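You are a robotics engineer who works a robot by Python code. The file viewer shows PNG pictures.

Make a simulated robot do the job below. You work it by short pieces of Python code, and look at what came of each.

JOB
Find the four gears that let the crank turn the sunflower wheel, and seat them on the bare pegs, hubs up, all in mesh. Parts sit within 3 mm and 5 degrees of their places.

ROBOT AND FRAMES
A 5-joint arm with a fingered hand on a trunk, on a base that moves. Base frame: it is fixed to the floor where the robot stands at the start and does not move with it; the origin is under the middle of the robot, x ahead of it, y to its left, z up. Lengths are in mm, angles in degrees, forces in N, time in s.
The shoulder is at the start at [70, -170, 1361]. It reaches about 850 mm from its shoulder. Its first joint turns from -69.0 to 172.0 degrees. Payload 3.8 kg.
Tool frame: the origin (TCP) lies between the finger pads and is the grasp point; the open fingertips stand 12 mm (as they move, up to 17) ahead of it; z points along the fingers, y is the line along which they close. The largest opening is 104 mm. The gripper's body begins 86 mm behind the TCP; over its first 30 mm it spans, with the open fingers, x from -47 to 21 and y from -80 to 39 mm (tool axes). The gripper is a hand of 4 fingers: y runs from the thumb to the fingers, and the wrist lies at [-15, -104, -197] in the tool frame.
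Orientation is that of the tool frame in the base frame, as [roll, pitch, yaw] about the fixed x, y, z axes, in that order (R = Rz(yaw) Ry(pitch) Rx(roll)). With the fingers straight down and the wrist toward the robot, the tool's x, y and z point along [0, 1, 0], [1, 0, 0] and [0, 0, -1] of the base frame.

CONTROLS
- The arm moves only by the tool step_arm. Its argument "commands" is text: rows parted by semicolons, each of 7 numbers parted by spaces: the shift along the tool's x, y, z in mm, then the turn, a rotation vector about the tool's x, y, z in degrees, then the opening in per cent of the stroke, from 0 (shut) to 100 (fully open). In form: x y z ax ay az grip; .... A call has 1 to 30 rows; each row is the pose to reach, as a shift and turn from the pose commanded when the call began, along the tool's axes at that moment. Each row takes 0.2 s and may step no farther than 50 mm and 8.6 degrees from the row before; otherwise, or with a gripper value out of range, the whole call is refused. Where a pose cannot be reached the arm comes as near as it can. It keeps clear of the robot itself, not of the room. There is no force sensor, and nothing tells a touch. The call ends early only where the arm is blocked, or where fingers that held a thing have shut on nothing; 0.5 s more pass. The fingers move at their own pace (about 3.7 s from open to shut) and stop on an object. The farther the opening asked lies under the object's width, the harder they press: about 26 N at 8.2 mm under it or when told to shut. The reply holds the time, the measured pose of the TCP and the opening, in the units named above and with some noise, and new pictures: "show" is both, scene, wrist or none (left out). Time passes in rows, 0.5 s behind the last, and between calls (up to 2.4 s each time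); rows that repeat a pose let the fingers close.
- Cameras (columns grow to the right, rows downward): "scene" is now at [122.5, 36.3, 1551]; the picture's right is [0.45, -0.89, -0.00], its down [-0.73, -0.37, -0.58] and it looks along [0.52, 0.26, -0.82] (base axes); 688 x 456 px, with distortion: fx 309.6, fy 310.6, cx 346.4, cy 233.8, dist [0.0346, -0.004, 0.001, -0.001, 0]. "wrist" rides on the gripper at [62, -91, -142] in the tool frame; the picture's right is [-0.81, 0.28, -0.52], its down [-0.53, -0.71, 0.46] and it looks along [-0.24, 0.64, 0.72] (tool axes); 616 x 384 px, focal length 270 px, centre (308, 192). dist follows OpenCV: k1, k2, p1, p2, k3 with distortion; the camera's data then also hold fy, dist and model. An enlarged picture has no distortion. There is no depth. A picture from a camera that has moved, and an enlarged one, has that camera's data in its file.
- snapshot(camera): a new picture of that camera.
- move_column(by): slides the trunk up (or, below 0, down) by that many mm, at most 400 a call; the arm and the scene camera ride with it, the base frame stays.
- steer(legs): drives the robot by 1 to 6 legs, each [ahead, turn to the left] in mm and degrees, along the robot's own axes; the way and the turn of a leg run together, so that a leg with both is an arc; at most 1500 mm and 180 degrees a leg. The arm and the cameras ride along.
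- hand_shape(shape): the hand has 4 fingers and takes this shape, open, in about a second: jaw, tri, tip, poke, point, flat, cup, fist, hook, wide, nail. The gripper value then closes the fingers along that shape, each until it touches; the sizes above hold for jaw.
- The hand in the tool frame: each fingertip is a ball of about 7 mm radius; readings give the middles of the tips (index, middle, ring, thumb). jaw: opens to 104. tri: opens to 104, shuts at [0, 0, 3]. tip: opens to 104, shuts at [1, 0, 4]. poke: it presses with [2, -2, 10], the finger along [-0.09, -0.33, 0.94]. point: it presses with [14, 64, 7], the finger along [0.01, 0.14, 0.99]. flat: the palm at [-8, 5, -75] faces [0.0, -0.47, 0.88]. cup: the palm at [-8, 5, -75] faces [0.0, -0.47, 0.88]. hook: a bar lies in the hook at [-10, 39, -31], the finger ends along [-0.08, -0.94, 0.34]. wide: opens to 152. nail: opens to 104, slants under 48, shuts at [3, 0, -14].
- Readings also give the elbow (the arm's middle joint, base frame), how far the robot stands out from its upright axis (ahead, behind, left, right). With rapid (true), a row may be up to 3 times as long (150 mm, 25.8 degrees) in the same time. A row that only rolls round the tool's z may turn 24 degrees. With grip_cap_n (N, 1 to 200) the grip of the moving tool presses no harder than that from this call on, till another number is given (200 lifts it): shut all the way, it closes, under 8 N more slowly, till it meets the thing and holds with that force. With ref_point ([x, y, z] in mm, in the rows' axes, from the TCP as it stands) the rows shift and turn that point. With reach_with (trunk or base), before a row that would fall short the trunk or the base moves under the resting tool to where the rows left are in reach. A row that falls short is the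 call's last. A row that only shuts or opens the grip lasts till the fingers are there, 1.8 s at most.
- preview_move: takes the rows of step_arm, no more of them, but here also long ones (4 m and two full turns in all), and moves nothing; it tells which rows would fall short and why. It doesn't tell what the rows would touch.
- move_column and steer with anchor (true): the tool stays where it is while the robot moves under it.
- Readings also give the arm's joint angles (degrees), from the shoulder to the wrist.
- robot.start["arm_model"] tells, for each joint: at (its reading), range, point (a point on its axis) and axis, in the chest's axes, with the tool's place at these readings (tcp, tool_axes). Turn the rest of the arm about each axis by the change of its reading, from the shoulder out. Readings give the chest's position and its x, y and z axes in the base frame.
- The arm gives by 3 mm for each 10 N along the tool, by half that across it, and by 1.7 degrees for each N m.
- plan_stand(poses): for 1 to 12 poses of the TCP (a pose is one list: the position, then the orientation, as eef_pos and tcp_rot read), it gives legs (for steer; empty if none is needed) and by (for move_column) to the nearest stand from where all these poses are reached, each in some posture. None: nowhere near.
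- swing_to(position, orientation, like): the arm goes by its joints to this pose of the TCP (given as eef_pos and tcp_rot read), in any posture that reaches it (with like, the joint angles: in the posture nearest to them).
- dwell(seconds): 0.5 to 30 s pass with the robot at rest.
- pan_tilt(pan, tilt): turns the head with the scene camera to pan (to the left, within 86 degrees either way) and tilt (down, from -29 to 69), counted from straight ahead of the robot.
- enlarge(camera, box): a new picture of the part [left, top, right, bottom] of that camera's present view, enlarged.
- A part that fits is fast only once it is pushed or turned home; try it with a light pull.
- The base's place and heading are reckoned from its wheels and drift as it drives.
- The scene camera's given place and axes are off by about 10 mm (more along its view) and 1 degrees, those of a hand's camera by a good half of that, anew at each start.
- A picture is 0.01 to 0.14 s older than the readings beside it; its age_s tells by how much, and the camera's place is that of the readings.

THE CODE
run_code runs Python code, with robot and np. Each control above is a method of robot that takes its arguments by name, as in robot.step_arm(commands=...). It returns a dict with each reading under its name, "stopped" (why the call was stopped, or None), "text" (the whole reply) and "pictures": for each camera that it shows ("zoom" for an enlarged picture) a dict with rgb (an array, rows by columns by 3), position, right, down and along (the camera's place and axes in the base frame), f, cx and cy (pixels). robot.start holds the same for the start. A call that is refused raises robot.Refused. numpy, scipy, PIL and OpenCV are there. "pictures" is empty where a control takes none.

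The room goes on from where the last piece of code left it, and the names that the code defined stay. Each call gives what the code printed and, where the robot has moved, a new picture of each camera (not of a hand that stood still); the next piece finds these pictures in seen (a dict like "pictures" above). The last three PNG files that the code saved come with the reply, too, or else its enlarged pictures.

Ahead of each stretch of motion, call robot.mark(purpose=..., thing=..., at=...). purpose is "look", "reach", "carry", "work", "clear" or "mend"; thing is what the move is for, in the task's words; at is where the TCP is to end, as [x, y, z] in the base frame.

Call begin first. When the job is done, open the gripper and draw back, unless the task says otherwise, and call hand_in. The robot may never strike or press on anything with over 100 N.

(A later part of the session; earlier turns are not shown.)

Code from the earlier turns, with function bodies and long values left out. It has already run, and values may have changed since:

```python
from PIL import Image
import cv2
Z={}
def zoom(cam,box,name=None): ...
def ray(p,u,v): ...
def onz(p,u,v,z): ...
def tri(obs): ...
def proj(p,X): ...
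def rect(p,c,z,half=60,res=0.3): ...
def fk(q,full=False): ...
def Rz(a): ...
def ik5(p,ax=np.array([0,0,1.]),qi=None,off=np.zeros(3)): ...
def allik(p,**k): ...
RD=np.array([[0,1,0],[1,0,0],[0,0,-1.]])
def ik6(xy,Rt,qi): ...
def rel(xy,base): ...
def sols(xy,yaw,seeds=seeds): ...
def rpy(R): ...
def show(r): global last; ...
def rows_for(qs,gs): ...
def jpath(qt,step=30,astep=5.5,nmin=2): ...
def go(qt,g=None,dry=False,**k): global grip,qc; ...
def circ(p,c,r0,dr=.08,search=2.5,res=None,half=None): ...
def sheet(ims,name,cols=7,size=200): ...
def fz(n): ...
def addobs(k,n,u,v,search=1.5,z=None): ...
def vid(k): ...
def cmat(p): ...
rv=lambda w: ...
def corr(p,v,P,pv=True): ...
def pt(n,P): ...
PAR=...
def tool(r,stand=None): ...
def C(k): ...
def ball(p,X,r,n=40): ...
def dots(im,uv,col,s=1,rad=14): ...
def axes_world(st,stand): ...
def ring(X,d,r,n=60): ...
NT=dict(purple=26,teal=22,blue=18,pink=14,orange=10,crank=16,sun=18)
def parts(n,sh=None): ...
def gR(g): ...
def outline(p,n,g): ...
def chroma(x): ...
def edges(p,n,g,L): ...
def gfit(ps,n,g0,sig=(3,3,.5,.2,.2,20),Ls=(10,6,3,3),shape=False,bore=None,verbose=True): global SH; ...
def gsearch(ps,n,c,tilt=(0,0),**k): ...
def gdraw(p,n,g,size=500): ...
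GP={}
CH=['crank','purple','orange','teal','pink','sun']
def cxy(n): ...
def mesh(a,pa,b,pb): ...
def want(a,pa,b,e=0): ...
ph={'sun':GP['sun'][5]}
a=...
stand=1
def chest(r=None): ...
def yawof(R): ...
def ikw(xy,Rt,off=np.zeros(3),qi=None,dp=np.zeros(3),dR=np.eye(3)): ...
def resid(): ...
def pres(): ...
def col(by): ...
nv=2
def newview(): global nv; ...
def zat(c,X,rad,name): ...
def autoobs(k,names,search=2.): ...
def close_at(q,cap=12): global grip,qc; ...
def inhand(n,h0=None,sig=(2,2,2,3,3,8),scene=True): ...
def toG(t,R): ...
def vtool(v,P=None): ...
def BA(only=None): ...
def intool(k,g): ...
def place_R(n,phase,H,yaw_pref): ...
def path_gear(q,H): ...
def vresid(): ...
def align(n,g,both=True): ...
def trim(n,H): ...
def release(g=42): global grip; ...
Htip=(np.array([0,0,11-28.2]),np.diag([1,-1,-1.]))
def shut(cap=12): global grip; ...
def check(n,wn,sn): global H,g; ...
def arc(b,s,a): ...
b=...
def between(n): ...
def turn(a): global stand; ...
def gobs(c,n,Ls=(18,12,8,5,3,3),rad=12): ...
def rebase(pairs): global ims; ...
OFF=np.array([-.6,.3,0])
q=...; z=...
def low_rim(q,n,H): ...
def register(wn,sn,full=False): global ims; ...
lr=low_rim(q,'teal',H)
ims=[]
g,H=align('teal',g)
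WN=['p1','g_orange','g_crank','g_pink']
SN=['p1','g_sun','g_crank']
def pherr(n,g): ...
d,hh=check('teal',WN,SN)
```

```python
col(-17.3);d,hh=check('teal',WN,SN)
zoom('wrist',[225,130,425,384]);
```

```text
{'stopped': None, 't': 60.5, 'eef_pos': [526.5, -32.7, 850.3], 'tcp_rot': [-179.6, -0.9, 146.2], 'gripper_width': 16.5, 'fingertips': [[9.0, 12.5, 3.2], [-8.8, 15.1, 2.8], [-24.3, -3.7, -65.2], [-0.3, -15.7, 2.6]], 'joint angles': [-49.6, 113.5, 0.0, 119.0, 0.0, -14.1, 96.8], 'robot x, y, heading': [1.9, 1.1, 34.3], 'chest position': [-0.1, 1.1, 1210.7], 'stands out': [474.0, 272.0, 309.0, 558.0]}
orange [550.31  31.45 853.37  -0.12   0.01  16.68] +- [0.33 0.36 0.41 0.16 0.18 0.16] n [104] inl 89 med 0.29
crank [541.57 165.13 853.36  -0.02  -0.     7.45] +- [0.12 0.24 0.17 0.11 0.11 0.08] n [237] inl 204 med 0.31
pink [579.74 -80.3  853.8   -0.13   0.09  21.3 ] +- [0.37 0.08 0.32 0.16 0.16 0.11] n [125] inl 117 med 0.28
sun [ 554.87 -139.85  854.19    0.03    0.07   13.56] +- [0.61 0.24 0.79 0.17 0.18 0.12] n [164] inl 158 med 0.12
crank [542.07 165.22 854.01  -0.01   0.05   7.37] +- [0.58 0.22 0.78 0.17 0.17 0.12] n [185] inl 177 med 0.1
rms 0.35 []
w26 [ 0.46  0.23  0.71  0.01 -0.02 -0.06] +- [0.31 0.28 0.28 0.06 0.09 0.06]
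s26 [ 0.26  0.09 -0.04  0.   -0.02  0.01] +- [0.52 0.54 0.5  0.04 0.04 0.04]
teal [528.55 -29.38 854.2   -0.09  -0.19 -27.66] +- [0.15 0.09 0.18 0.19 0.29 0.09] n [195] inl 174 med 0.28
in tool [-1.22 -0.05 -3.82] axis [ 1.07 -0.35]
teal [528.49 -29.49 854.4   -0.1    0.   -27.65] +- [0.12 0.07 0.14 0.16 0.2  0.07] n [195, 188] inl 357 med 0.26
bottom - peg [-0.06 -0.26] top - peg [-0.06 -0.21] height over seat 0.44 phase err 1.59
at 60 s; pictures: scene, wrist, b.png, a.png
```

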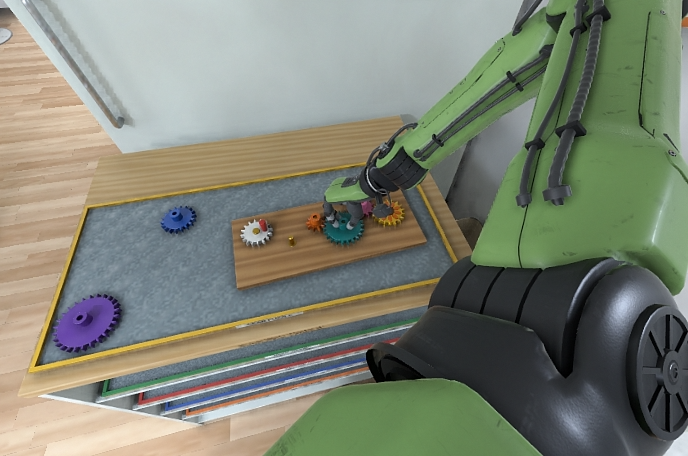

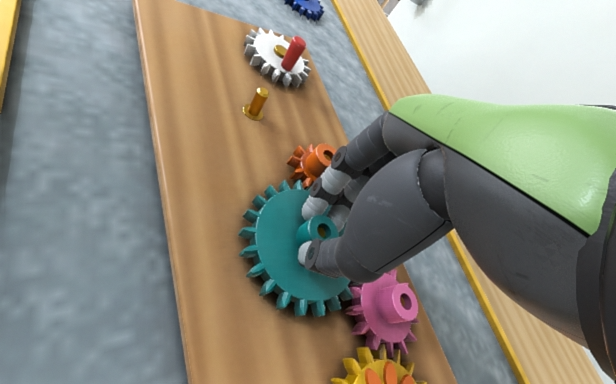

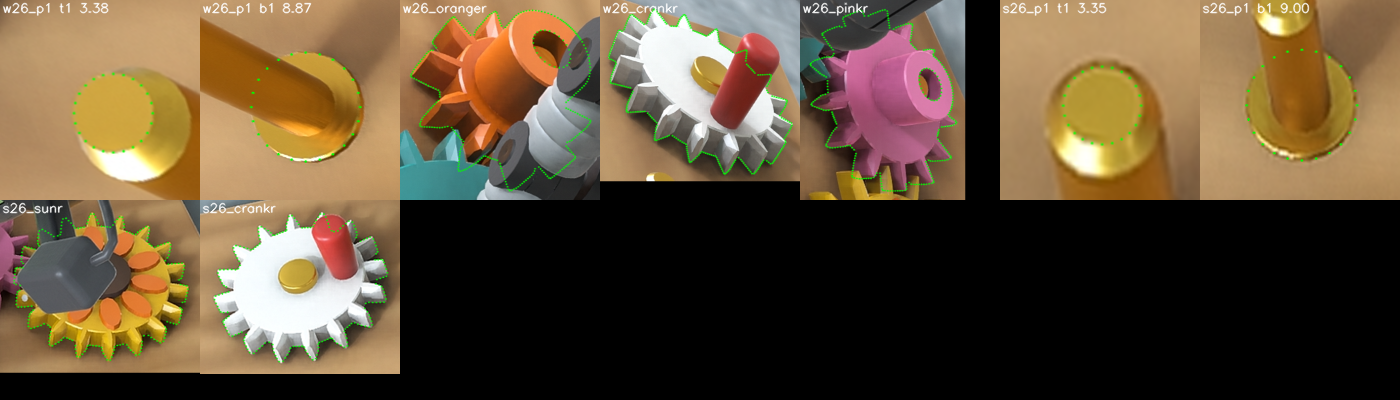

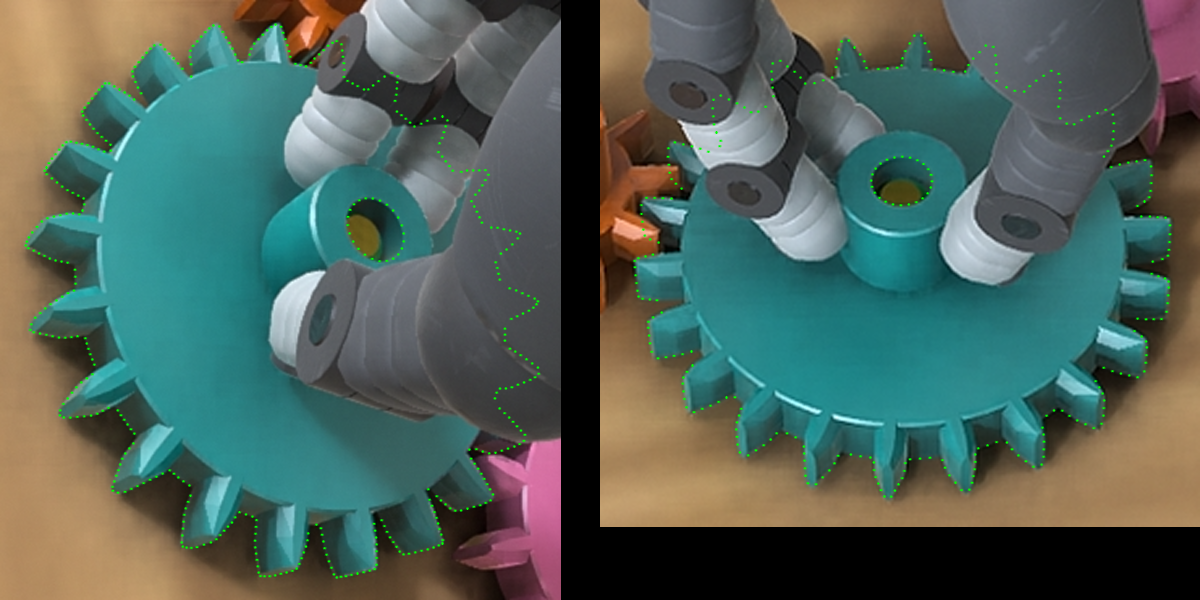

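```python
GP['teal']=g
robot.mark(purpose='clear',thing='teal gear',at=[528,-29,896])
release();assert last['gripper_width']>30
col(45);newview();register(WN,SN)
for n in('orange','teal','pink'):
    ks=[zat(c,GP[n],2*NT[n]+8,n) for c in 'ws']
    GP[n]=gfit([C(k) for k in ks],n,GP[n],sig=(1,1,1,.5,.5,8),Ls=(14,10,6,3,3))[0];PAR['g_'+n]=GP[n][:3]+gR(GP[n])@[0,0,-20]
    assert abs(GP[n][2]-854.2)<1.2
ph['purple']=between('purple')
robot.mark(purpose='reach',thing='purple gear',at=[393,480,834.5])
turn(56);newview()
rebase([('s','blue')]);ims=[];gobs('s','purple');gobs('w','purple');BA(only=['w%d'%nv,'s%d'%nv,'base%d'%stand]);sheet(ims,'b.png',2,400)
vr=vresid()
for y in(80,85,90,95,100,105):
    q,e,z=ikw(GP['purple'],Rz(y)@RD,OFF,**vr);print(y,q,round(e,2),round(z),path_gear(q,Htip)[:,2].min().round())
```

```text
{'stopped': None, 't': 61.9, 'eef_pos': [526.7, -33.5, 849.9], 'tcp_rot': [-179.6, -1.0, 146.2], 'gripper_width': 43.7, 'fingertips': [[9.4, 29.9, 4.2], [-9.4, 28.4, 3.5], [-25.1, -7.3, -55.2], [0.3, -30.0, 2.7]], 'joint angles': [-49.7, 113.4, 0.0, 118.9, 0.0, -14.1, 96.8], 'robot x, y, heading': [1.9, 1.0, 34.3], 'chest position': [0.3, 1.1, 1210.8], 'stands out': [484.0, 272.0, 309.0, 558.0]}
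{'stopped': None, 't': 63.0, 'eef_pos': [526.3, -33.3, 894.0], 'tcp_rot': [-179.5, -1.0, 146.2], 'gripper_width': 44.5, 'fingertips': [[9.4, 29.9, 4.2], [-9.4, 28.4, 3.5], [-25.1, -7.3, -55.2], [0.3, -30.0, 2.7]], 'joint angles': [-49.7, 113.5, 0.0, 119.0, 0.0, -14.2, 96.9], 'robot x, y, heading': [1.9, 1.1, 34.3], 'chest position': [0.2, -0.3, 1256.2], 'stands out': [484.0, 272.0, 309.0, 558.0]}
orange [550.99  29.83 853.83  -0.13   0.02  16.62] +- [0.2  0.19 0.28 0.15 0.17 0.12] n [160] inl 149 med 0.27
crank [542.63 163.59 853.97   0.12   0.05   7.36] +- [0.11 0.22 0.19 0.11 0.12 0.07] n [276] inl 245 med 0.26
pink [579.93 -81.86 854.33  -0.02   0.21  21.15] +- [0.29 0.08 0.37 0.17 0.17 0.11] n [129] inl 127 med 0.15
sun [ 554.71 -140.    853.81    0.02    0.08   13.53] +- [0.6  0.25 0.85 0.18 0.18 0.14] n [152] inl 148 med 0.11
crank [542.23 164.92 853.57  -0.     0.07   7.36] +- [0.56 0.21 0.81 0.18 0.18 0.12] n [189] inl 183 med 0.11
rms 0.56 []
w27 [-0.11  1.63  0.48 -0.04 -0.02  0.05] +- [0.36 0.34 0.32 0.07 0.09 0.06]
s27 [ 0.07  0.22  0.33 -0.   -0.03  0.03] +- [0.53 0.56 0.53 0.04 0.04 0.04]
orange [550.93  31.49 854.15  -0.14   0.07  16.69] +- [0.13 0.11 0.14 0.18 0.21 0.11] n [184, 97] inl 270 med 0.19
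teal [528.4  -29.52 854.21   0.04   0.11 -28.78] +- [0.11 0.08 0.15 0.16 0.16 0.06] n [247, 221] inl 425 med 0.22
pink [580.03 -80.27 854.64  -0.06   0.11  21.16] +- [0.24 0.1  0.32 0.25 0.24 0.1 ] n [142, 87] inl 216 med 0.17
purple phase from each side 10.51 10.74
{'stopped': None, 't': 66.0, 'eef_pos': [328.4, 414.0, 894.0], 'tcp_rot': [-179.7, -0.9, -158.5], 'gripper_width': 44.5, 'fingertips': [[9.4, 29.9, 4.2], [-9.4, 28.4, 3.5], [-25.1, -7.3, -55.2], [0.3, -30.0, 2.7]], 'joint angles': [-49.7, 113.5, 0.0, 118.9, 0.0, -14.0, 96.9], 'robot x, y, heading': [-1.3, -2.7, 89.3], 'chest position': [0.3, -0.2, 1256.2], 'stands out': [484.0, 272.0, 309.0, 558.0]}
rms 0.0 []
base4 [-1.52  1.49  0.93] +- [4.   6.57 0.6 ]
s28 [-0.01  0.01 -0.01  0.    0.    0.  ] +- [0.7  0.7  0.7  0.07 0.07 0.07]
purple [394.15 481.   836.16  -0.07   0.05  10.39] +- [0.48 0.48 0.85 0.19 0.18 0.14] n [112] inl 98 med 0.23
purple [392.72 480.18 835.64  -0.     0.02  10.44] +- [0.15 0.2  0.3  0.15 0.15 0.09] n [186] inl 165 med 0.24
rms 0.22 []
base4 [ 0.48 -0.6   1.16] +- [1.2  1.31 0.12]
s28 [-0.29 -0.13  0.01 -0.02  0.02  0.01] +- [0.65 0.65 0.59 0.06 0.05 0.07]
w28 [ 0.49  0.21  0.38  0.02 -0.03 -0.01] +- [0.78 0.8  0.84 0.1  0.1  0.1 ]
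vresid [ 0.81 -0.37 -1.25] [-0.1   0.25 -0.04]
80 [-58.23 126.46 108.94 -27.07 135.05] 0.0 883 873.0
85 [-55.4  123.61 108.6  -22.85 127.97] 0.0 892 879.0
90 [-53.25 121.35 107.8  -18.43 121.64] 0.0 898 882.0
95 [-51.61 119.62 106.67 -13.82 115.95] 0.0 903 883.0
100 [-50.35 118.38 105.3   -9.08 110.81] 0.0 907 884.0
105 [-49.39 117.57 103.75  -4.23 106.13] 0.0 912 884.0
at 66 s; pictures: scene, wrist, c.png, b.png
```

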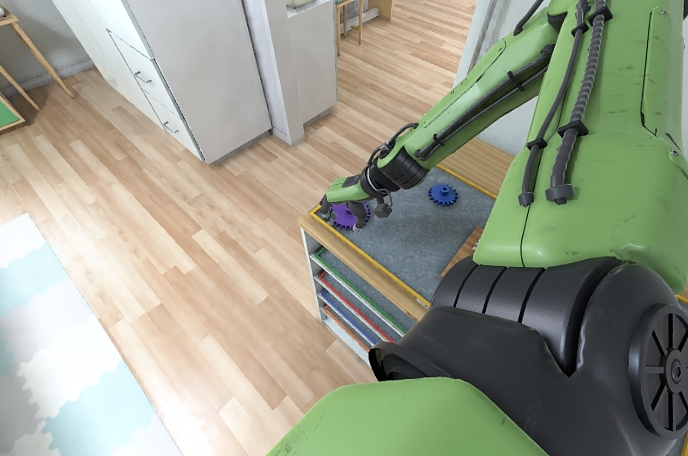

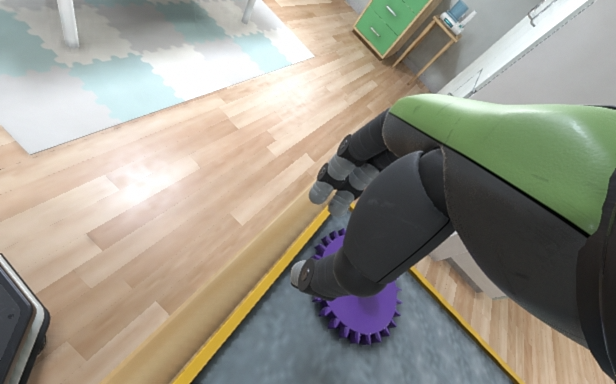

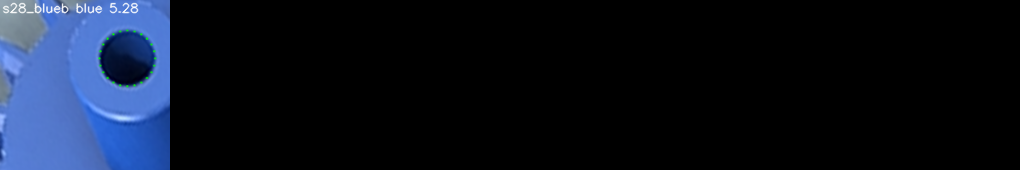

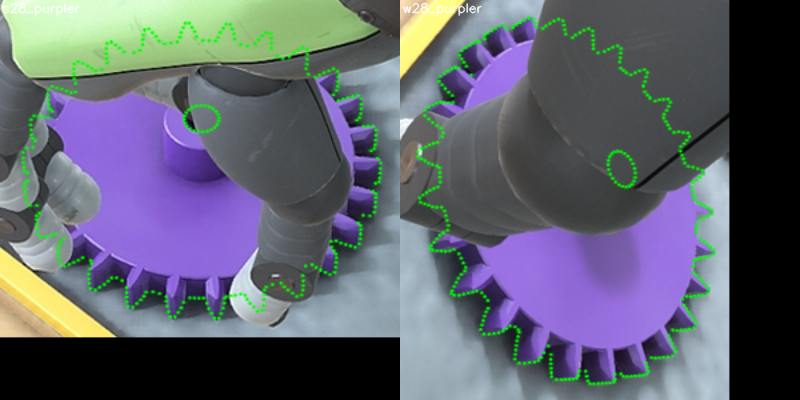

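```python
OFF=np.array([-1.,.3,0])
q,e,z=ikw(GP['purple'],Rz(100)@RD,OFF,**vr)
go(q);col(864-last['eef_pos'][2]);newview()
g,h=inhand('purple',sig=(3,3,1.5,.2,.2,3));GP['purple']=g
assert np.linalg.norm(h[0][:2]-OFF[:2])<2.5 and 23<h[0][2]<31
col(-(h[0][2]+2.8));shut();newview();g,H=inhand('purple')
assert 13<last['gripper_width']<22
robot.mark(purpose='carry',thing='purple gear',at=[*PAR['p1'].round(0).tolist(),851])
col(70);newview();g,H=inhand('purple',H)
```

```text
rows 5 min dz -361.3 every row is in reach
{'stopped': None, 't': 67.5, 'eef_pos': [399.6, 472.3, 908.1], 'tcp_rot': [-179.7, -0.3, -171.1], 'gripper_width': 44.5, 'fingertips': [[9.4, 29.9, 4.2], [-9.4, 28.4, 3.5], [-25.1, -7.3, -55.2], [0.3, -30.0, 2.7]], 'joint angles': [-50.5, 119.0, 0.0, 105.2, 0.0, -8.5, 111.7], 'robot x, y, heading': [-1.3, -2.7, 89.3], 'chest position': [0.2, -0.1, 1256.0], 'stands out': [544.0, 272.0, 309.0, 539.0]}
q cmd [-50.35 118.41 105.37  -9.15 110.83]
{'stopped': None, 't': 68.6, 'eef_pos': [399.8, 472.3, 865.0], 'tcp_rot': [-179.6, 0.0, -171.1], 'gripper_width': 44.5, 'fingertips': [[9.4, 29.9, 4.2], [-9.4, 28.4, 3.5], [-25.1, -7.3, -55.2], [0.3, -30.0, 2.7]], 'joint angles': [-50.6, 119.1, 0.0, 105.0, 0.0, -8.4, 111.6], 'robot x, y, heading': [-1.3, -2.7, 89.3], 'chest position': [0.7, -0.2, 1213.1], 'stands out': [544.0, 272.0, 309.0, 539.0]}
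purple [391.21 479.89 836.15  -0.04  -0.06  10.57] +- [0.07 0.09 0.18 0.13 0.13 0.05] n [366] inl 335 med 0.27
in tool [-1.45  0.39 27.75] axis [ 0.05 -0.39]
{'stopped': None, 't': 69.6, 'eef_pos': [399.9, 473.8, 834.4], 'tcp_rot': [-179.7, -0.1, -171.1], 'gripper_width': 44.5, 'fingertips': [[9.4, 29.9, 4.2], [-9.4, 28.4, 3.5], [-25.1, -7.3, -55.2], [0.3, -30.0, 2.7]], 'joint angles': [-50.5, 119.0, 0.0, 105.1, 0.0, -8.4, 111.6], 'robot x, y, heading': [-1.3, -2.7, 89.3], 'chest position': [0.7, -0.5, 1181.8], 'stands out': [545.0, 272.0, 309.0, 539.0]}
{'stopped': None, 't': 72.2, 'eef_pos': [400.1, 473.6, 833.9], 'tcp_rot': [-179.7, -0.2, -171.1], 'gripper_width': 16.9, 'fingertips': [[9.8, 13.6, 4.7], [-8.8, 16.3, 4.4], [-24.2, -5.5, -64.2], [-0.8, -15.0, 2.3]], 'joint angles': [-50.5, 119.0, 0.0, 105.1, 0.0, -8.5, 111.5], 'robot x, y, heading': [-1.3, -2.7, 89.3], 'chest position': [1.0, -0.3, 1181.8], 'stands out': [535.0, 272.0, 309.0, 539.0]}
purple [390.49 480.78 836.52  -0.01  -0.08  11.37] +- [0.08 0.11 0.16 0.21 0.17 0.07] n [310] inl 289 med 0.22
in tool [-1.43  1.01 -3.3 ] axis [ 0.21 -0.12]
{'stopped': None, 't': 73.6, 'eef_pos': [401.0, 473.5, 904.3], 'tcp_rot': [-180.0, -0.1, -171.5], 'gripper_width': 17.2, 'fingertips': [[9.8, 13.6, 4.7], [-8.8, 16.3, 4.4], [-25.0, -3.6, -64.7], [-0.8, -15.0, 2.3]], 'joint angles': [-50.4, 118.9, 0.0, 105.4, 0.0, -9.1, 111.6], 'robot x, y, heading': [-1.3, -2.7, 89.3], 'chest position': [1.7, -0.1, 1249.7], 'stands out': [535.0, 272.0, 309.0, 540.0]}
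purple [390.35 481.46 907.04  -1.06   1.5   11.16] +- [0.08 0.1  0.16 0.19 0.16 0.07] n [310] inl 290 med 0.25
in tool [-1.84  1.27 -2.86] axis [-1.67  0.77]
at 74 s; pictures: scene, wrist, a.png
```

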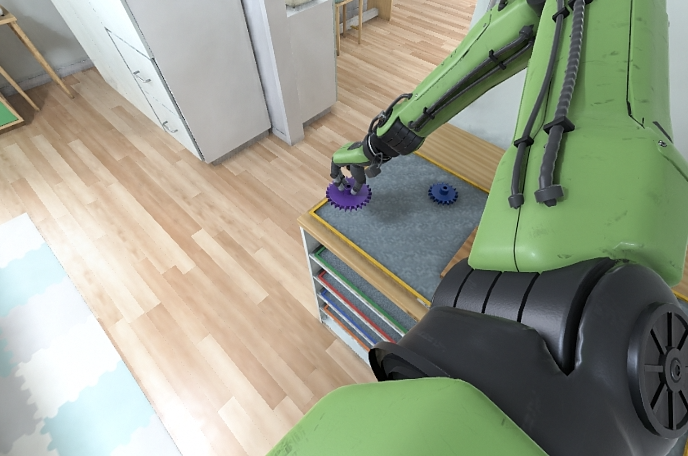

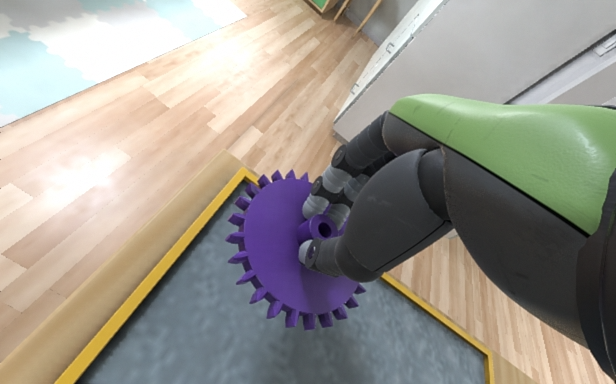

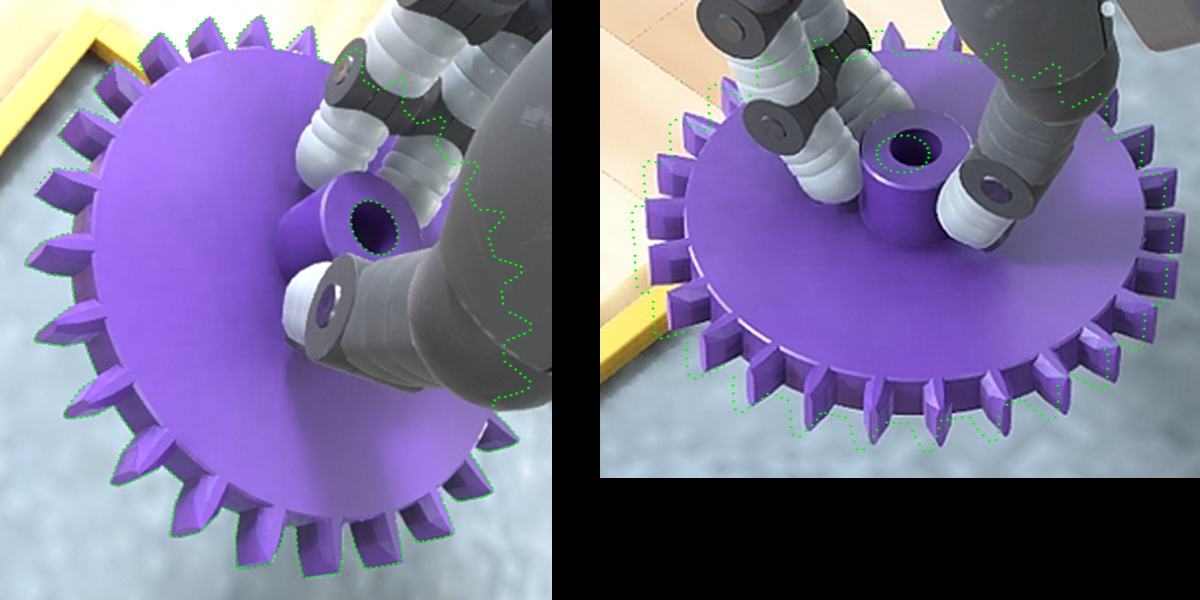

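```python
turn(-44);PAR['base%d'%stand][2]-=.4;newview()
ims=[]
for c,n in(('s','sun'),('s','crank')):
    k=zat(c,pt(n,PAR)+[0,0,10],25,n+'b');autoobs(k,[n],search=9)
k=zat('s',pt('blue',PAR),25,'blueb');autoobs(k,['blue'],search=9)
sheet(ims,'c.png',6,170);BA(only=['s%d'%nv,'base%d'%stand])
register(['p1'],['p1','g_teal'])
g,H=inhand('purple',H)
vr=vresid()
for yp in(45,58):
    Rt=place_R('purple',ph['purple'],H,yp);q,e,z=ikw(PAR['p1'],Rt,H[0],**vr);print(yawof(Rt),q,e,z,low_rim(q,'purple',H).round())
```

```text
{'stopped': None, 't': 76.3, 'eef_pos': [615.5, 63.2, 905.1], 'tcp_rot': [-179.9, -0.1, 144.6], 'gripper_width': 17.9, 'fingertips': [[8.5, 14.3, 3.7], [-8.1, 16.2, 3.5], [-25.0, -3.6, -64.7], [0.4, -15.9, 3.3]], 'joint angles': [-50.3, 118.9, 0.0, 105.5, 0.0, -9.1, 111.7], 'robot x, y, heading': [-0.1, -0.6, 45.1], 'chest position': [0.8, -0.0, 1250.9], 'stands out': [535.0, 272.0, 309.0, 540.0]}
rms 0.28 []
base5 [ 0.07 -0.03  0.54] +- [1.09 1.49 0.1 ]
s32 [ 0.   -0.    0.13  0.01 -0.02  0.  ] +- [0.7  0.7  0.53 0.06 0.06 0.07]
teal [528.64 -29.64 853.77   0.04   0.1  -28.81] +- [0.47 0.11 0.69 0.16 0.16 0.09] n [242] inl 232 med 0.15
rms 0.45 []
s32 [ 0.02  0.01  0.1   0.01 -0.02  0.  ] +- [0.49 0.52 0.49 0.04 0.04 0.03]
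w32 [-0.12  0.74  0.17  0.04 -0.01  0.  ] +- [0.33 0.44 0.86 0.09 0.09 0.1 ]
purple [617.15  69.13 907.5    0.52   0.9  -33.08] +- [0.11 0.07 0.16 0.15 0.21 0.07] n [284] inl 274 med 0.22
in tool [-1.47  0.82 -3.31] axis [-0.99  0.19]
vresid [-1.16  1.83  0.9 ] [ 0.22  0.22 -0.2 ]
43.538459238432 [-54.68 127.19 130.96 -43.95 128.22] 2.278173318171838e-13 904.7852222227722 [876. 873. 871. 872. 874. 875.]
57.38461308458582 [-50.03 118.6  127.95 -31.15 108.7 ] 1.9065862296939058e-13 907.8348857231557 [877. 875. 874. 875. 877. 878.]
at 76 s; pictures: scene, wrist, c.png, b.png, a.png
```

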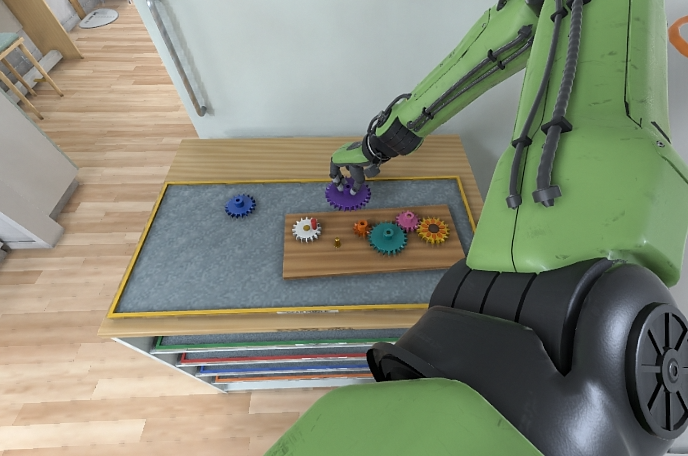

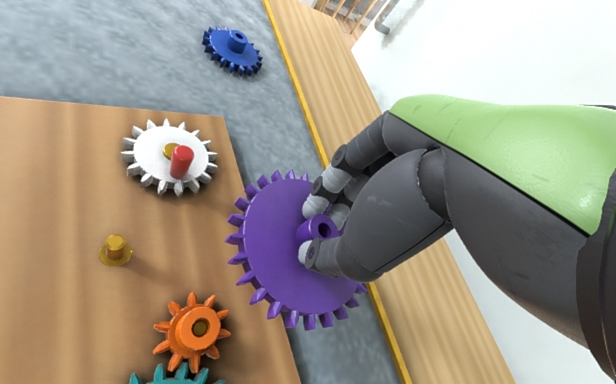

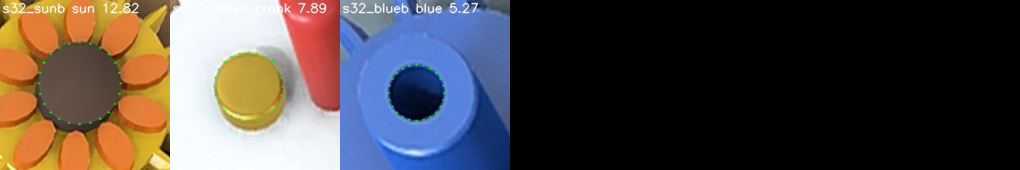

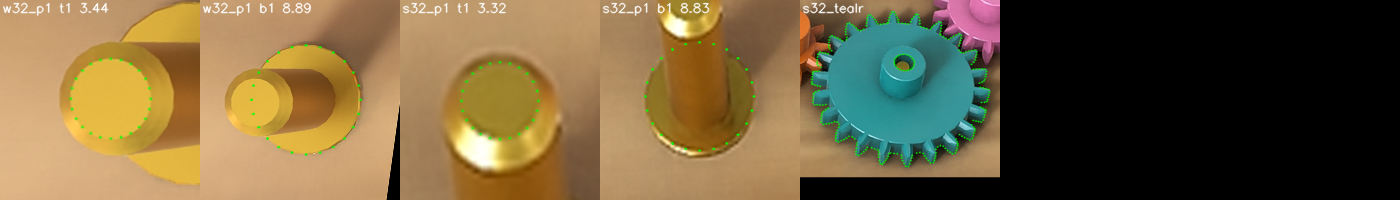

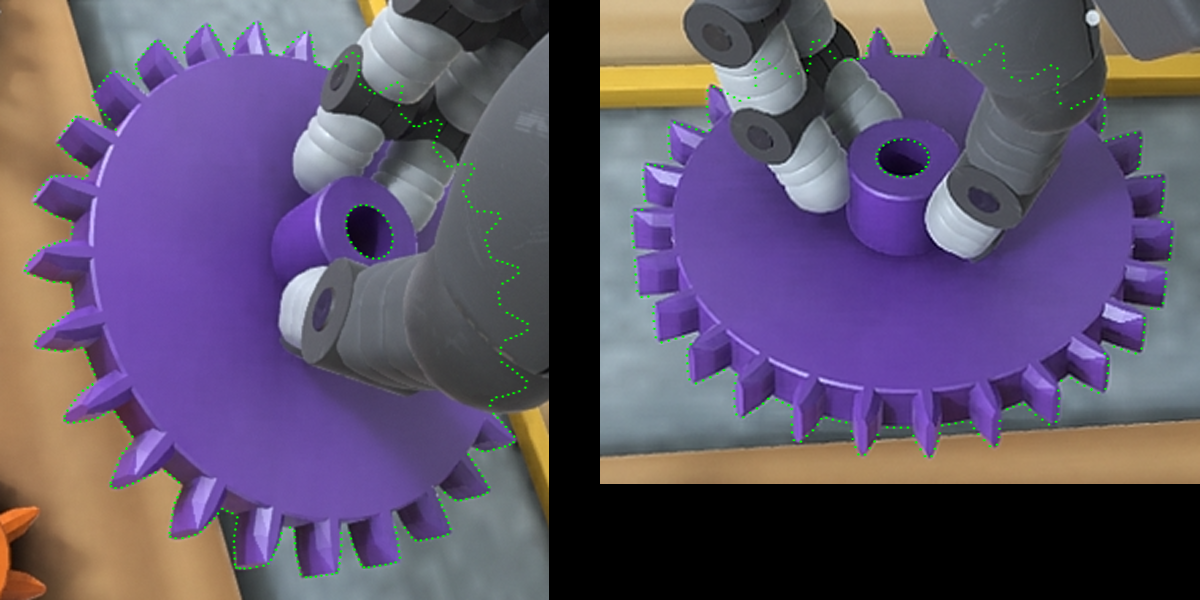

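```python
go(q);col(-(z-28.2-859))
WN=['g_orange','g_crank','g_teal'];SN=['g_sun','g_crank','g_pink']
d,hh=check('purple',WN,SN)
print('mesh errors',mesh('orange',GP['orange'][5],'purple',g[5]),mesh('crank',GP['crank'][5],'purple',g[5]))
```

```text
rows 6 min dz -351.7 every row is in reach
{'stopped': None, 't': 78.7, 'eef_pos': [506.4, 84.5, 905.0], 'tcp_rot': [-180.0, 0.7, 146.7], 'gripper_width': 15.8, 'fingertips': [[8.5, 13.9, 4.7], [-9.4, 14.8, 3.6], [-25.0, -3.6, -64.7], [0.4, -15.9, 3.3]], 'joint angles': [-50.0, 119.4, 0.0, 128.1, 0.0, -31.1, 110.1], 'robot x, y, heading': [-0.1, -0.6, 45.1], 'chest position': [0.8, 0.3, 1250.9], 'stands out': [472.0, 272.0, 309.0, 546.0]}
q cmd [-50.03 118.6  127.95 -31.15 108.7 ]
{'stopped': None, 't': 79.7, 'eef_pos': [505.9, 84.4, 885.7], 'tcp_rot': [180.0, 0.8, 146.7], 'gripper_width': 16.0, 'fingertips': [[8.5, 13.9, 4.7], [-8.8, 16.6, 3.5], [-25.0, -3.6, -64.7], [0.2, -14.4, 2.5]], 'joint angles': [-50.0, 119.4, 0.0, 128.0, 0.0, -31.0, 110.1], 'robot x, y, heading': [-0.1, -0.5, 45.1], 'chest position': [0.3, -0.9, 1230.7], 'stands out': [472.0, 272.0, 309.0, 545.0]}
orange [549.66  31.42 854.87  -0.14   0.02  16.72] +- [0.4  0.08 0.42 0.18 0.19 0.25] n [82] inl 82 med 0.28
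crank [541.25 165.41 854.72   0.03   0.01   7.39] +- [0.29 0.35 0.44 0.18 0.16 0.11] n [146] inl 140 med 0.18
teal [527.14 -29.64 854.9    0.04   0.04 -28.86] +- [0.26 0.11 0.42 0.18 0.17 0.08] n [124] inl 112 med 0.24
sun [ 555.25 -139.64  853.99    0.02    0.1    13.57] +- [0.58 0.25 0.77 0.17 0.17 0.11] n [190] inl 182 med 0.11
crank [542.39 165.57 853.91  -0.     0.06   7.42] +- [0.65 0.23 0.89 0.19 0.18 0.15] n [135] inl 130 med 0.12
pink [579.73 -80.21 854.53  -0.07   0.1   21.16] +- [0.73 0.21 0.88 0.19 0.19 0.18] n [127] inl 118 med 0.14
rms 0.16 []
w33 [ 1.23  0.09 -0.82 -0.01 -0.02 -0.  ] +- [0.35 0.39 0.31 0.08 0.09 0.07]
s33 [ 0.18 -0.06 -0.11 -0.02 -0.01  0.01] +- [0.53 0.56 0.51 0.04 0.04 0.04]
purple [507.9   89.1  887.4   -0.25  -0.01 -32.29] +- [0.12 0.08 0.17 0.17 0.21 0.08] n [272] inl 255 med 0.24
in tool [-1.68  0.95 -3.21] axis [-0.75  0.28]
purple [507.92  89.01 887.47  -0.24   0.13 -32.3 ] +- [0.11 0.06 0.15 0.13 0.15 0.06] n [272, 224] inl 460 med 0.26
bottom - peg [0.62 0.28] top - peg [0.68 0.4 ] height over seat 33.51 phase err -1.38
mesh errors -1.3605122817054476 -1.1512165301877164
at 80 s; pictures: scene, wrist, b.png, a.png
```

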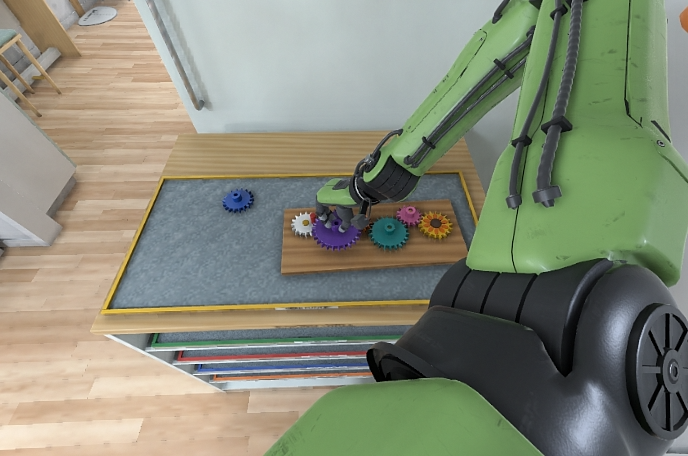

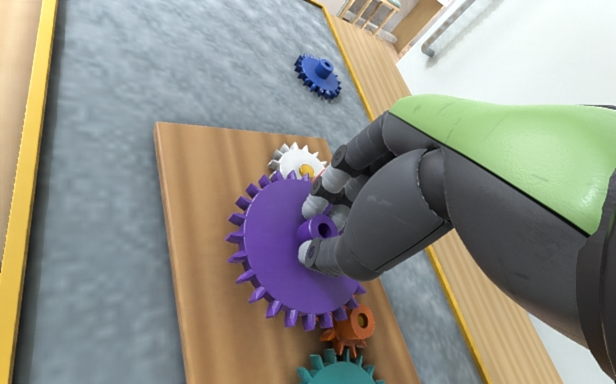

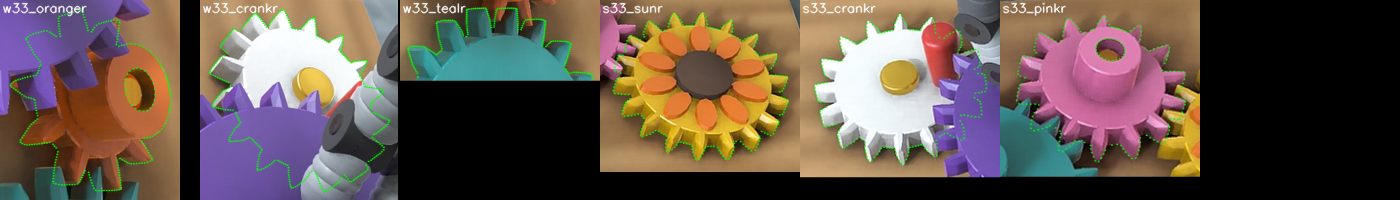

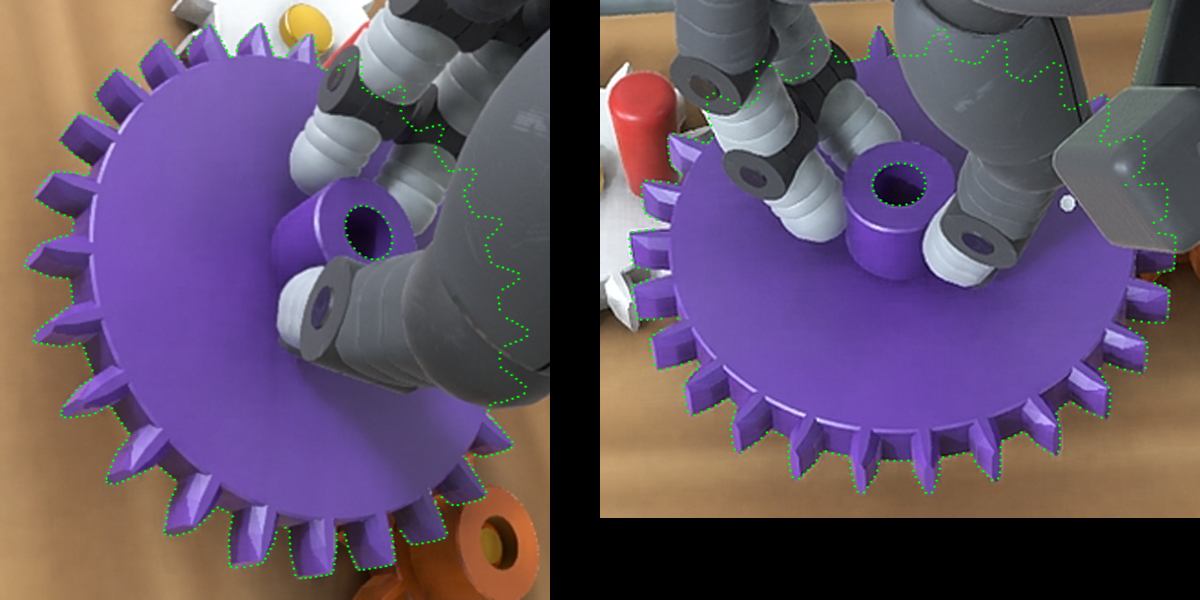

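```python
col(-(hh-17));d,hh=check('purple',WN,SN)
me=[mesh('orange',GP['orange'][5],'purple',g[5]),mesh('crank',GP['crank'][5],'purple',g[5])];print('mesh errors',me)
if hh<19 and d<.9 and max(map(abs,me))<2.6:
    col(-(hh+.8));d,hh=check('purple',WN,SN)
```

```text
{'stopped': None, 't': 80.6, 'eef_pos': [505.8, 83.6, 867.5], 'tcp_rot': [180.0, 0.8, 146.7], 'gripper_width': 16.0, 'fingertips': [[8.5, 13.9, 4.7], [-8.8, 16.6, 3.5], [-25.0, -3.6, -64.7], [0.2, -14.4, 2.5]], 'joint angles': [-50.1, 119.3, 0.0, 128.1, 0.0, -31.1, 110.0], 'robot x, y, heading': [-0.1, -0.5, 45.1], 'chest position': [1.3, -1.0, 1215.0], 'stands out': [471.0, 272.0, 309.0, 546.0]}
orange [549.61  32.25 854.05  -0.16   0.02  16.71] +- [0.4  0.06 0.37 0.16 0.19 0.22] n [92] inl 92 med 0.23
crank [540.91 165.91 854.4    0.08   0.02   7.35] +- [0.31 0.37 0.45 0.17 0.17 0.11] n [136] inl 128 med 0.22
teal [526.89 -28.79 854.31   0.05   0.06 -28.89] +- [0.28 0.11 0.4  0.18 0.17 0.09] n [124] inl 113 med 0.26
sun [ 555.07 -139.65  854.13    0.01    0.08   13.57] +- [0.59 0.26 0.76 0.17 0.17 0.11] n [190] inl 185 med 0.11
crank [542.27 165.46 854.01   0.     0.05   7.41] +- [0.66 0.23 0.88 0.19 0.18 0.15] n [131] inl 127 med 0.1
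pink [579.58 -80.25 854.67  -0.07   0.11  21.17] +- [0.74 0.22 0.87 0.19 0.19 0.17] n [127] inl 120 med 0.14
rms 0.17 []
w34 [ 1.3  -0.61 -0.14 -0.04 -0.03  0.  ] +- [0.33 0.39 0.3  0.08 0.1  0.07]
s34 [ 0.18 -0.03 -0.09 -0.01 -0.01  0.02] +- [0.52 0.56 0.5  0.04 0.04 0.04]
purple [507.19  88.45 870.99  -0.01  -0.04 -32.33] +- [0.12 0.08 0.17 0.17 0.22 0.08] n [251] inl 234 med 0.23
in tool [-1.7   0.87 -3.3 ] axis [-0.85  0.  ]
purple [507.16  88.38 871.06  -0.     0.02 -32.29] +- [0.11 0.06 0.15 0.14 0.16 0.07] n [245, 220] inl 432 med 0.28
bottom - peg [-0.09 -0.23] top - peg [-0.08 -0.23] height over seat 17.1 phase err -1.38
mesh errors [np.float64(-1.3599989455336052), np.float64(-1.1507031940159187)]
{'stopped': None, 't': 81.6, 'eef_pos': [506.7, 83.5, 851.3], 'tcp_rot': [180.0, 0.8, 146.7], 'gripper_width': 16.4, 'fingertips': [[8.5, 13.7, 2.8], [-8.9, 15.2, 4.7], [-25.0, -3.6, -64.7], [0.2, -14.4, 2.5]], 'joint angles': [-50.0, 119.3, 0.0, 128.0, 0.0, -31.0, 110.1], 'robot x, y, heading': [-0.1, -0.6, 45.1], 'chest position': [0.3, 0.1, 1197.1], 'stands out': [472.0, 272.0, 309.0, 545.0]}
orange [549.36  31.41 854.35  -0.12  -0.01  16.68] +- [0.31 0.06 0.26 0.15 0.18 0.17] n [128] inl 116 med 0.32
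crank [540.88 165.09 854.46   0.05   0.05   7.85] +- [0.27 0.3  0.35 0.17 0.15 0.09] n [150] inl 132 med 0.25
teal [526.62 -29.58 854.64   0.02   0.08 -28.95] +- [0.28 0.1  0.38 0.18 0.17 0.09] n [116] inl 112 med 0.2
sun [ 555.29 -139.36  853.99    0.02    0.09   13.59] +- [0.6  0.26 0.75 0.17 0.16 0.11] n [187] inl 179 med 0.11
crank [542.24 165.61 853.96  -0.01   0.04   7.88] +- [0.66 0.23 0.86 0.19 0.18 0.15] n [133] inl 127 med 0.11
pink [579.79 -79.94 854.48  -0.05   0.1   21.21] +- [0.78 0.23 0.89 0.19 0.19 0.21] n [99] inl 91 med 0.14
rms 0.2 []
w35 [ 1.47  0.08 -0.31 -0.01 -0.03  0.03] +- [0.3  0.37 0.29 0.07 0.1  0.07]
s35 [ 0.   -0.11  0.14 -0.01 -0.01 -0.01] +- [0.51 0.56 0.5  0.04 0.04 0.04]
purple [507.63  88.5  853.94   0.02  -0.13 -32.18] +- [0.12 0.08 0.17 0.17 0.22 0.08] n [250] inl 232 med 0.21
in tool [-1.71  0.8  -3.56] axis [-0.75 -0.05]
purple [507.62  88.45 854.02  -0.02  -0.02 -32.18] +- [0.11 0.06 0.15 0.14 0.16 0.06] n [250, 209] inl 430 med 0.26
bottom - peg [ 0.39 -0.18] top - peg [ 0.38 -0.16] height over seat 0.06 phase err -1.27
at 82 s; pictures: scene, wrist, b.png, a.png
```

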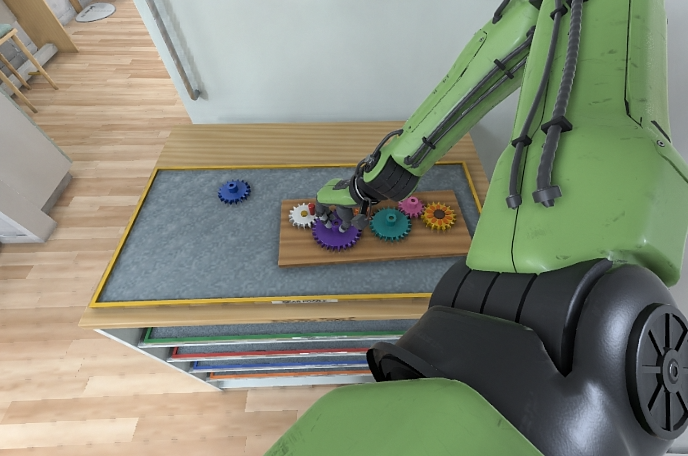

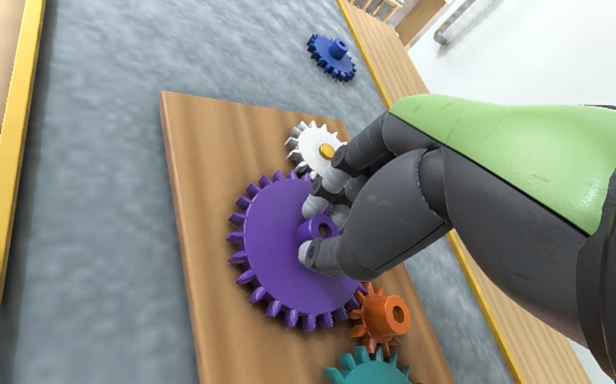

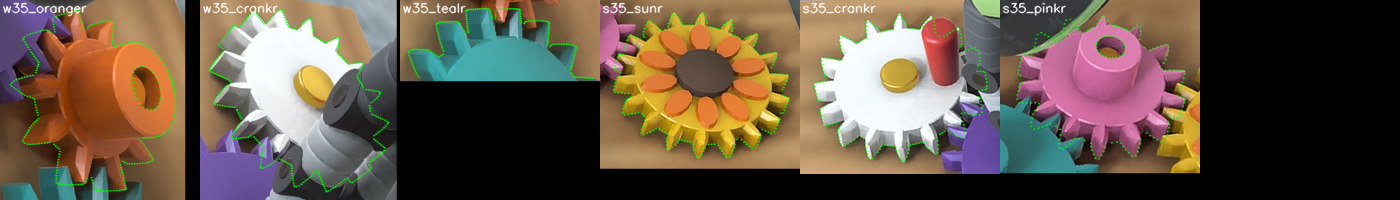

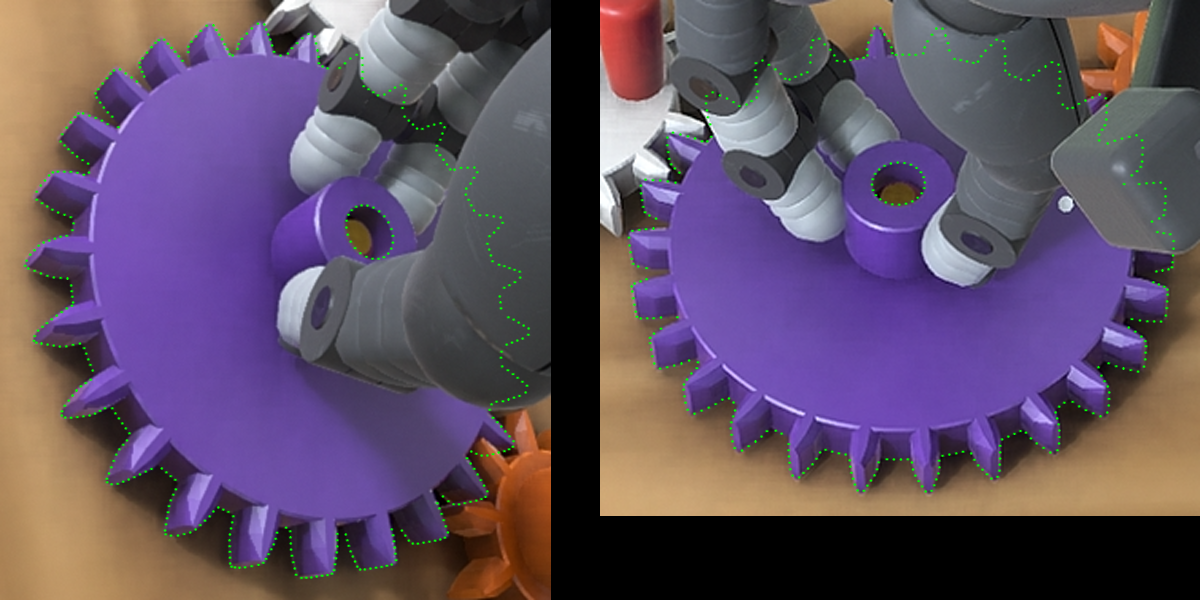

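```python
GP['purple']=g
robot.mark(purpose='clear',thing='purple gear',at=[507,88,1021])
release();assert last['gripper_width']>30
col(170);newview();register(['g_crank','g_teal'],['g_sun','g_crank','g_blue'])
for n in CH:
    ks=[zat(c,GP[n],2*NT[n]+8,n) for c in('s' if n=='sun' else 'ws')]
    GP[n]=gfit([C(k) for k in ks],n,GP[n],sig=(2,2,2,3,3,8),Ls=(14,10,6,3,3),verbose=False)[0]
    print(n,'off axis',(GP[n][:2]-cxy(n)).round(2),'z',GP[n][2].round(2),'tilt',np.hypot(*GP[n][3:5]).round(2))
for a,b in zip(CH,CH[1:]):print(a,b,'centres',np.linalg.norm(GP[a][:2]-GP[b][:2]).round(2),'pitch sum',2*(NT[a]+NT[b]),'tooth offset',round(mesh(a,GP[a][5],b,GP[b][5]),2))
a=Z[zat('s',[540,15,850],205,'all')]['rgb'];b=Z[zat('w',[530,60,850],135,'all')]['rgb']
Image.fromarray(np.hstack([a,cv2.resize(b,(725,452))])).save('a.png')
```

```text
{'stopped': None, 't': 83.3, 'eef_pos': [506.9, 83.1, 850.9], 'tcp_rot': [-179.8, 0.8, 146.6], 'gripper_width': 43.2, 'fingertips': [[8.9, 29.2, 3.6], [-9.6, 28.3, 3.9], [-24.3, -7.3, -55.9], [0.9, -29.9, 3.5]], 'joint angles': [-50.1, 119.3, 0.0, 128.0, 0.0, -31.0, 110.0], 'robot x, y, heading': [-0.1, -0.6, 45.1], 'chest position': [0.5, -0.1, 1197.1], 'stands out': [481.0, 272.0, 309.0, 546.0]}
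{'stopped': None, 't': 85.6, 'eef_pos': [505.5, 82.9, 1019.5], 'tcp_rot': [-179.9, 0.8, 146.6], 'gripper_width': 43.2, 'fingertips': [[8.9, 29.2, 3.6], [-9.6, 28.3, 3.9], [-24.3, -7.3, -55.9], [0.9, -29.9, 3.5]], 'joint angles': [-50.1, 119.1, 0.0, 127.9, 0.0, -30.9, 109.8], 'robot x, y, heading': [-0.1, -0.6, 45.1], 'chest position': [0.3, -0.1, 1368.1], 'stands out': [481.0, 272.0, 309.0, 546.0]}
crank [540.72 163.48 854.97  -0.07   0.06   7.85] +- [0.14 0.13 0.32 0.15 0.15 0.06] n [334] inl 326 med 0.16
teal [526.75 -31.41 854.65   0.03   0.09 -28.87] +- [0.22 0.1  0.52 0.18 0.18 0.07] n [136] inl 128 med 0.25
sun [ 555.33 -139.69  854.37    0.02    0.09   13.59] +- [0.54 0.24 0.87 0.18 0.18 0.12] n [184] inl 180 med 0.12
crank [542.62 165.59 854.08  -0.02   0.04   7.94] +- [0.57 0.2  0.93 0.19 0.19 0.16] n [129] inl 121 med 0.13
blue [622.89 353.48 836.78  -0.08   0.02  19.54] +- [0.64 0.4  0.91 0.19 0.18 0.16] n [149] inl 131 med 0.24
rms 0.24 []
w36 [ 1.38  1.33 -0.75  0.06 -0.06  0.05] +- [0.55 0.61 0.43 0.09 0.09 0.06]
s36 [ 0.19 -0.01 -0.35 -0.02  0.01  0.01] +- [0.55 0.58 0.51 0.04 0.04 0.03]
crank off axis [-0.78 -0.29] z 854.36 tilt 0.1
purple off axis [ 0.2 -0.3] z 853.83 tilt 0.18
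orange off axis [-0.72  0.48] z 854.58 tilt 0.42
teal off axis [ 0.1  -0.41] z 853.45 tilt 0.09
Traceback (most recent call last):
  File "code54", line 8, in <module>
    GP[n]=gfit([C(k) for k in ks],n,GP[n],sig=(2,2,2,3,3,8),Ls=(14,10,6,3,3),verbose=False)[0]
          ~~~~^^^^^^^^^^^^^^^^^^^^^^^^^^^^^^^^^^^^^^^^^^^^^^^^^^^^^^^^^^^^^^^^^^^^^^^^^^^^^
  File "code23", line 46, in gfit
    E=[edges(p,n,g,L) for p in ps];V0=np.vstack(parts(n))
       ~~~~~^^^^^^^^^
  File "code23", line 31, in edges
    s=np.arange(-L-5,L+5.01,.5);Q=(uv[:,None]+s[None,:,None]*S[:,None,3:5]).astype(np.float32);pr=cv2.remap(f,Q[...,0],Q[...,1],cv2.INTER_LINEAR)
                                                                                                  ~~~~~~~~~^^^^^^^^^^^^^^^^^^^^^^^^^^^^^^^^^^^^^^
cv2.error: OpenCV(4.12.0) /io/opencv/modules/imgproc/src/imgwarp.cpp:1703: error: (-215:Assertion failed) !_map1.empty() in function 'remap'
at 86 s; pictures: scene, wrist, b.png
```

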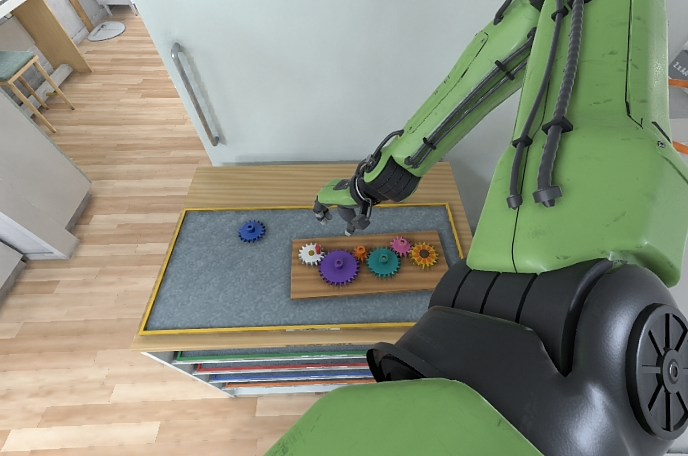

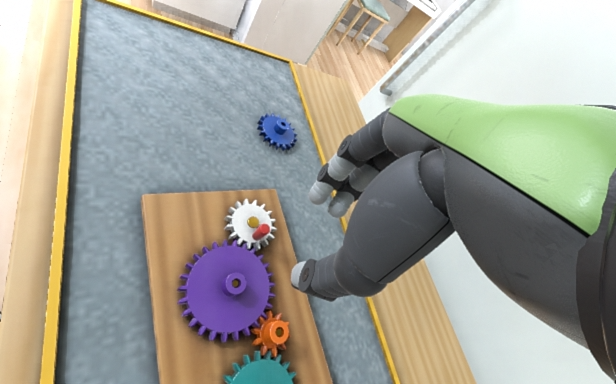

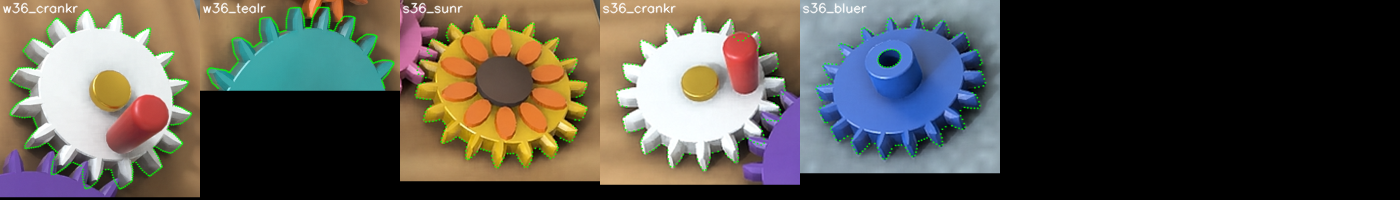

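```python
for n in('pink','sun'):
    GP[n]=gfit([C(zat('s',GP[n],2*NT[n]+8,n))],n,GP[n],sig=(1,1,2,3,3,8),Ls=(14,10,6,3,3),verbose=False)[0]
    print(n,'off axis',(GP[n][:2]-cxy(n)).round(2),'z',GP[n][2].round(2),'tilt',np.hypot(*GP[n][3:5]).round(2))
for a,b in zip(CH,CH[1:]):print(a,b,'centres',np.linalg.norm(GP[a][:2]-GP[b][:2]).round(2),'pitch sum',2*(NT[a]+NT[b]),'tooth offset',round(mesh(a,GP[a][5],b,GP[b][5]),2))
zoom('scene',[292,222,402,296]);zoom('scene',[345,220,450,290]);zoom('wrist',[150,190,330,384]);
```

```text
pink off axis [ 0.   -0.24] z 854.68 tilt 0.27
sun off axis [-0.04 -0.07] z 854.41 tilt 0.26
crank purple centres 84.57 pitch sum 84 tooth offset -0.65
purple orange centres 71.29 pitch sum 72 tooth offset -1.12
orange teal centres 65.01 pitch sum 64 tooth offset 0.45
teal pink centres 72.31 pitch sum 72 tooth offset 0.22
pink sun centres 64.31 pitch sum 64 tooth offset 0.2
at 86 s; pictures: 457_zoom.png, 458_zoom.png, 459_zoom.png
```

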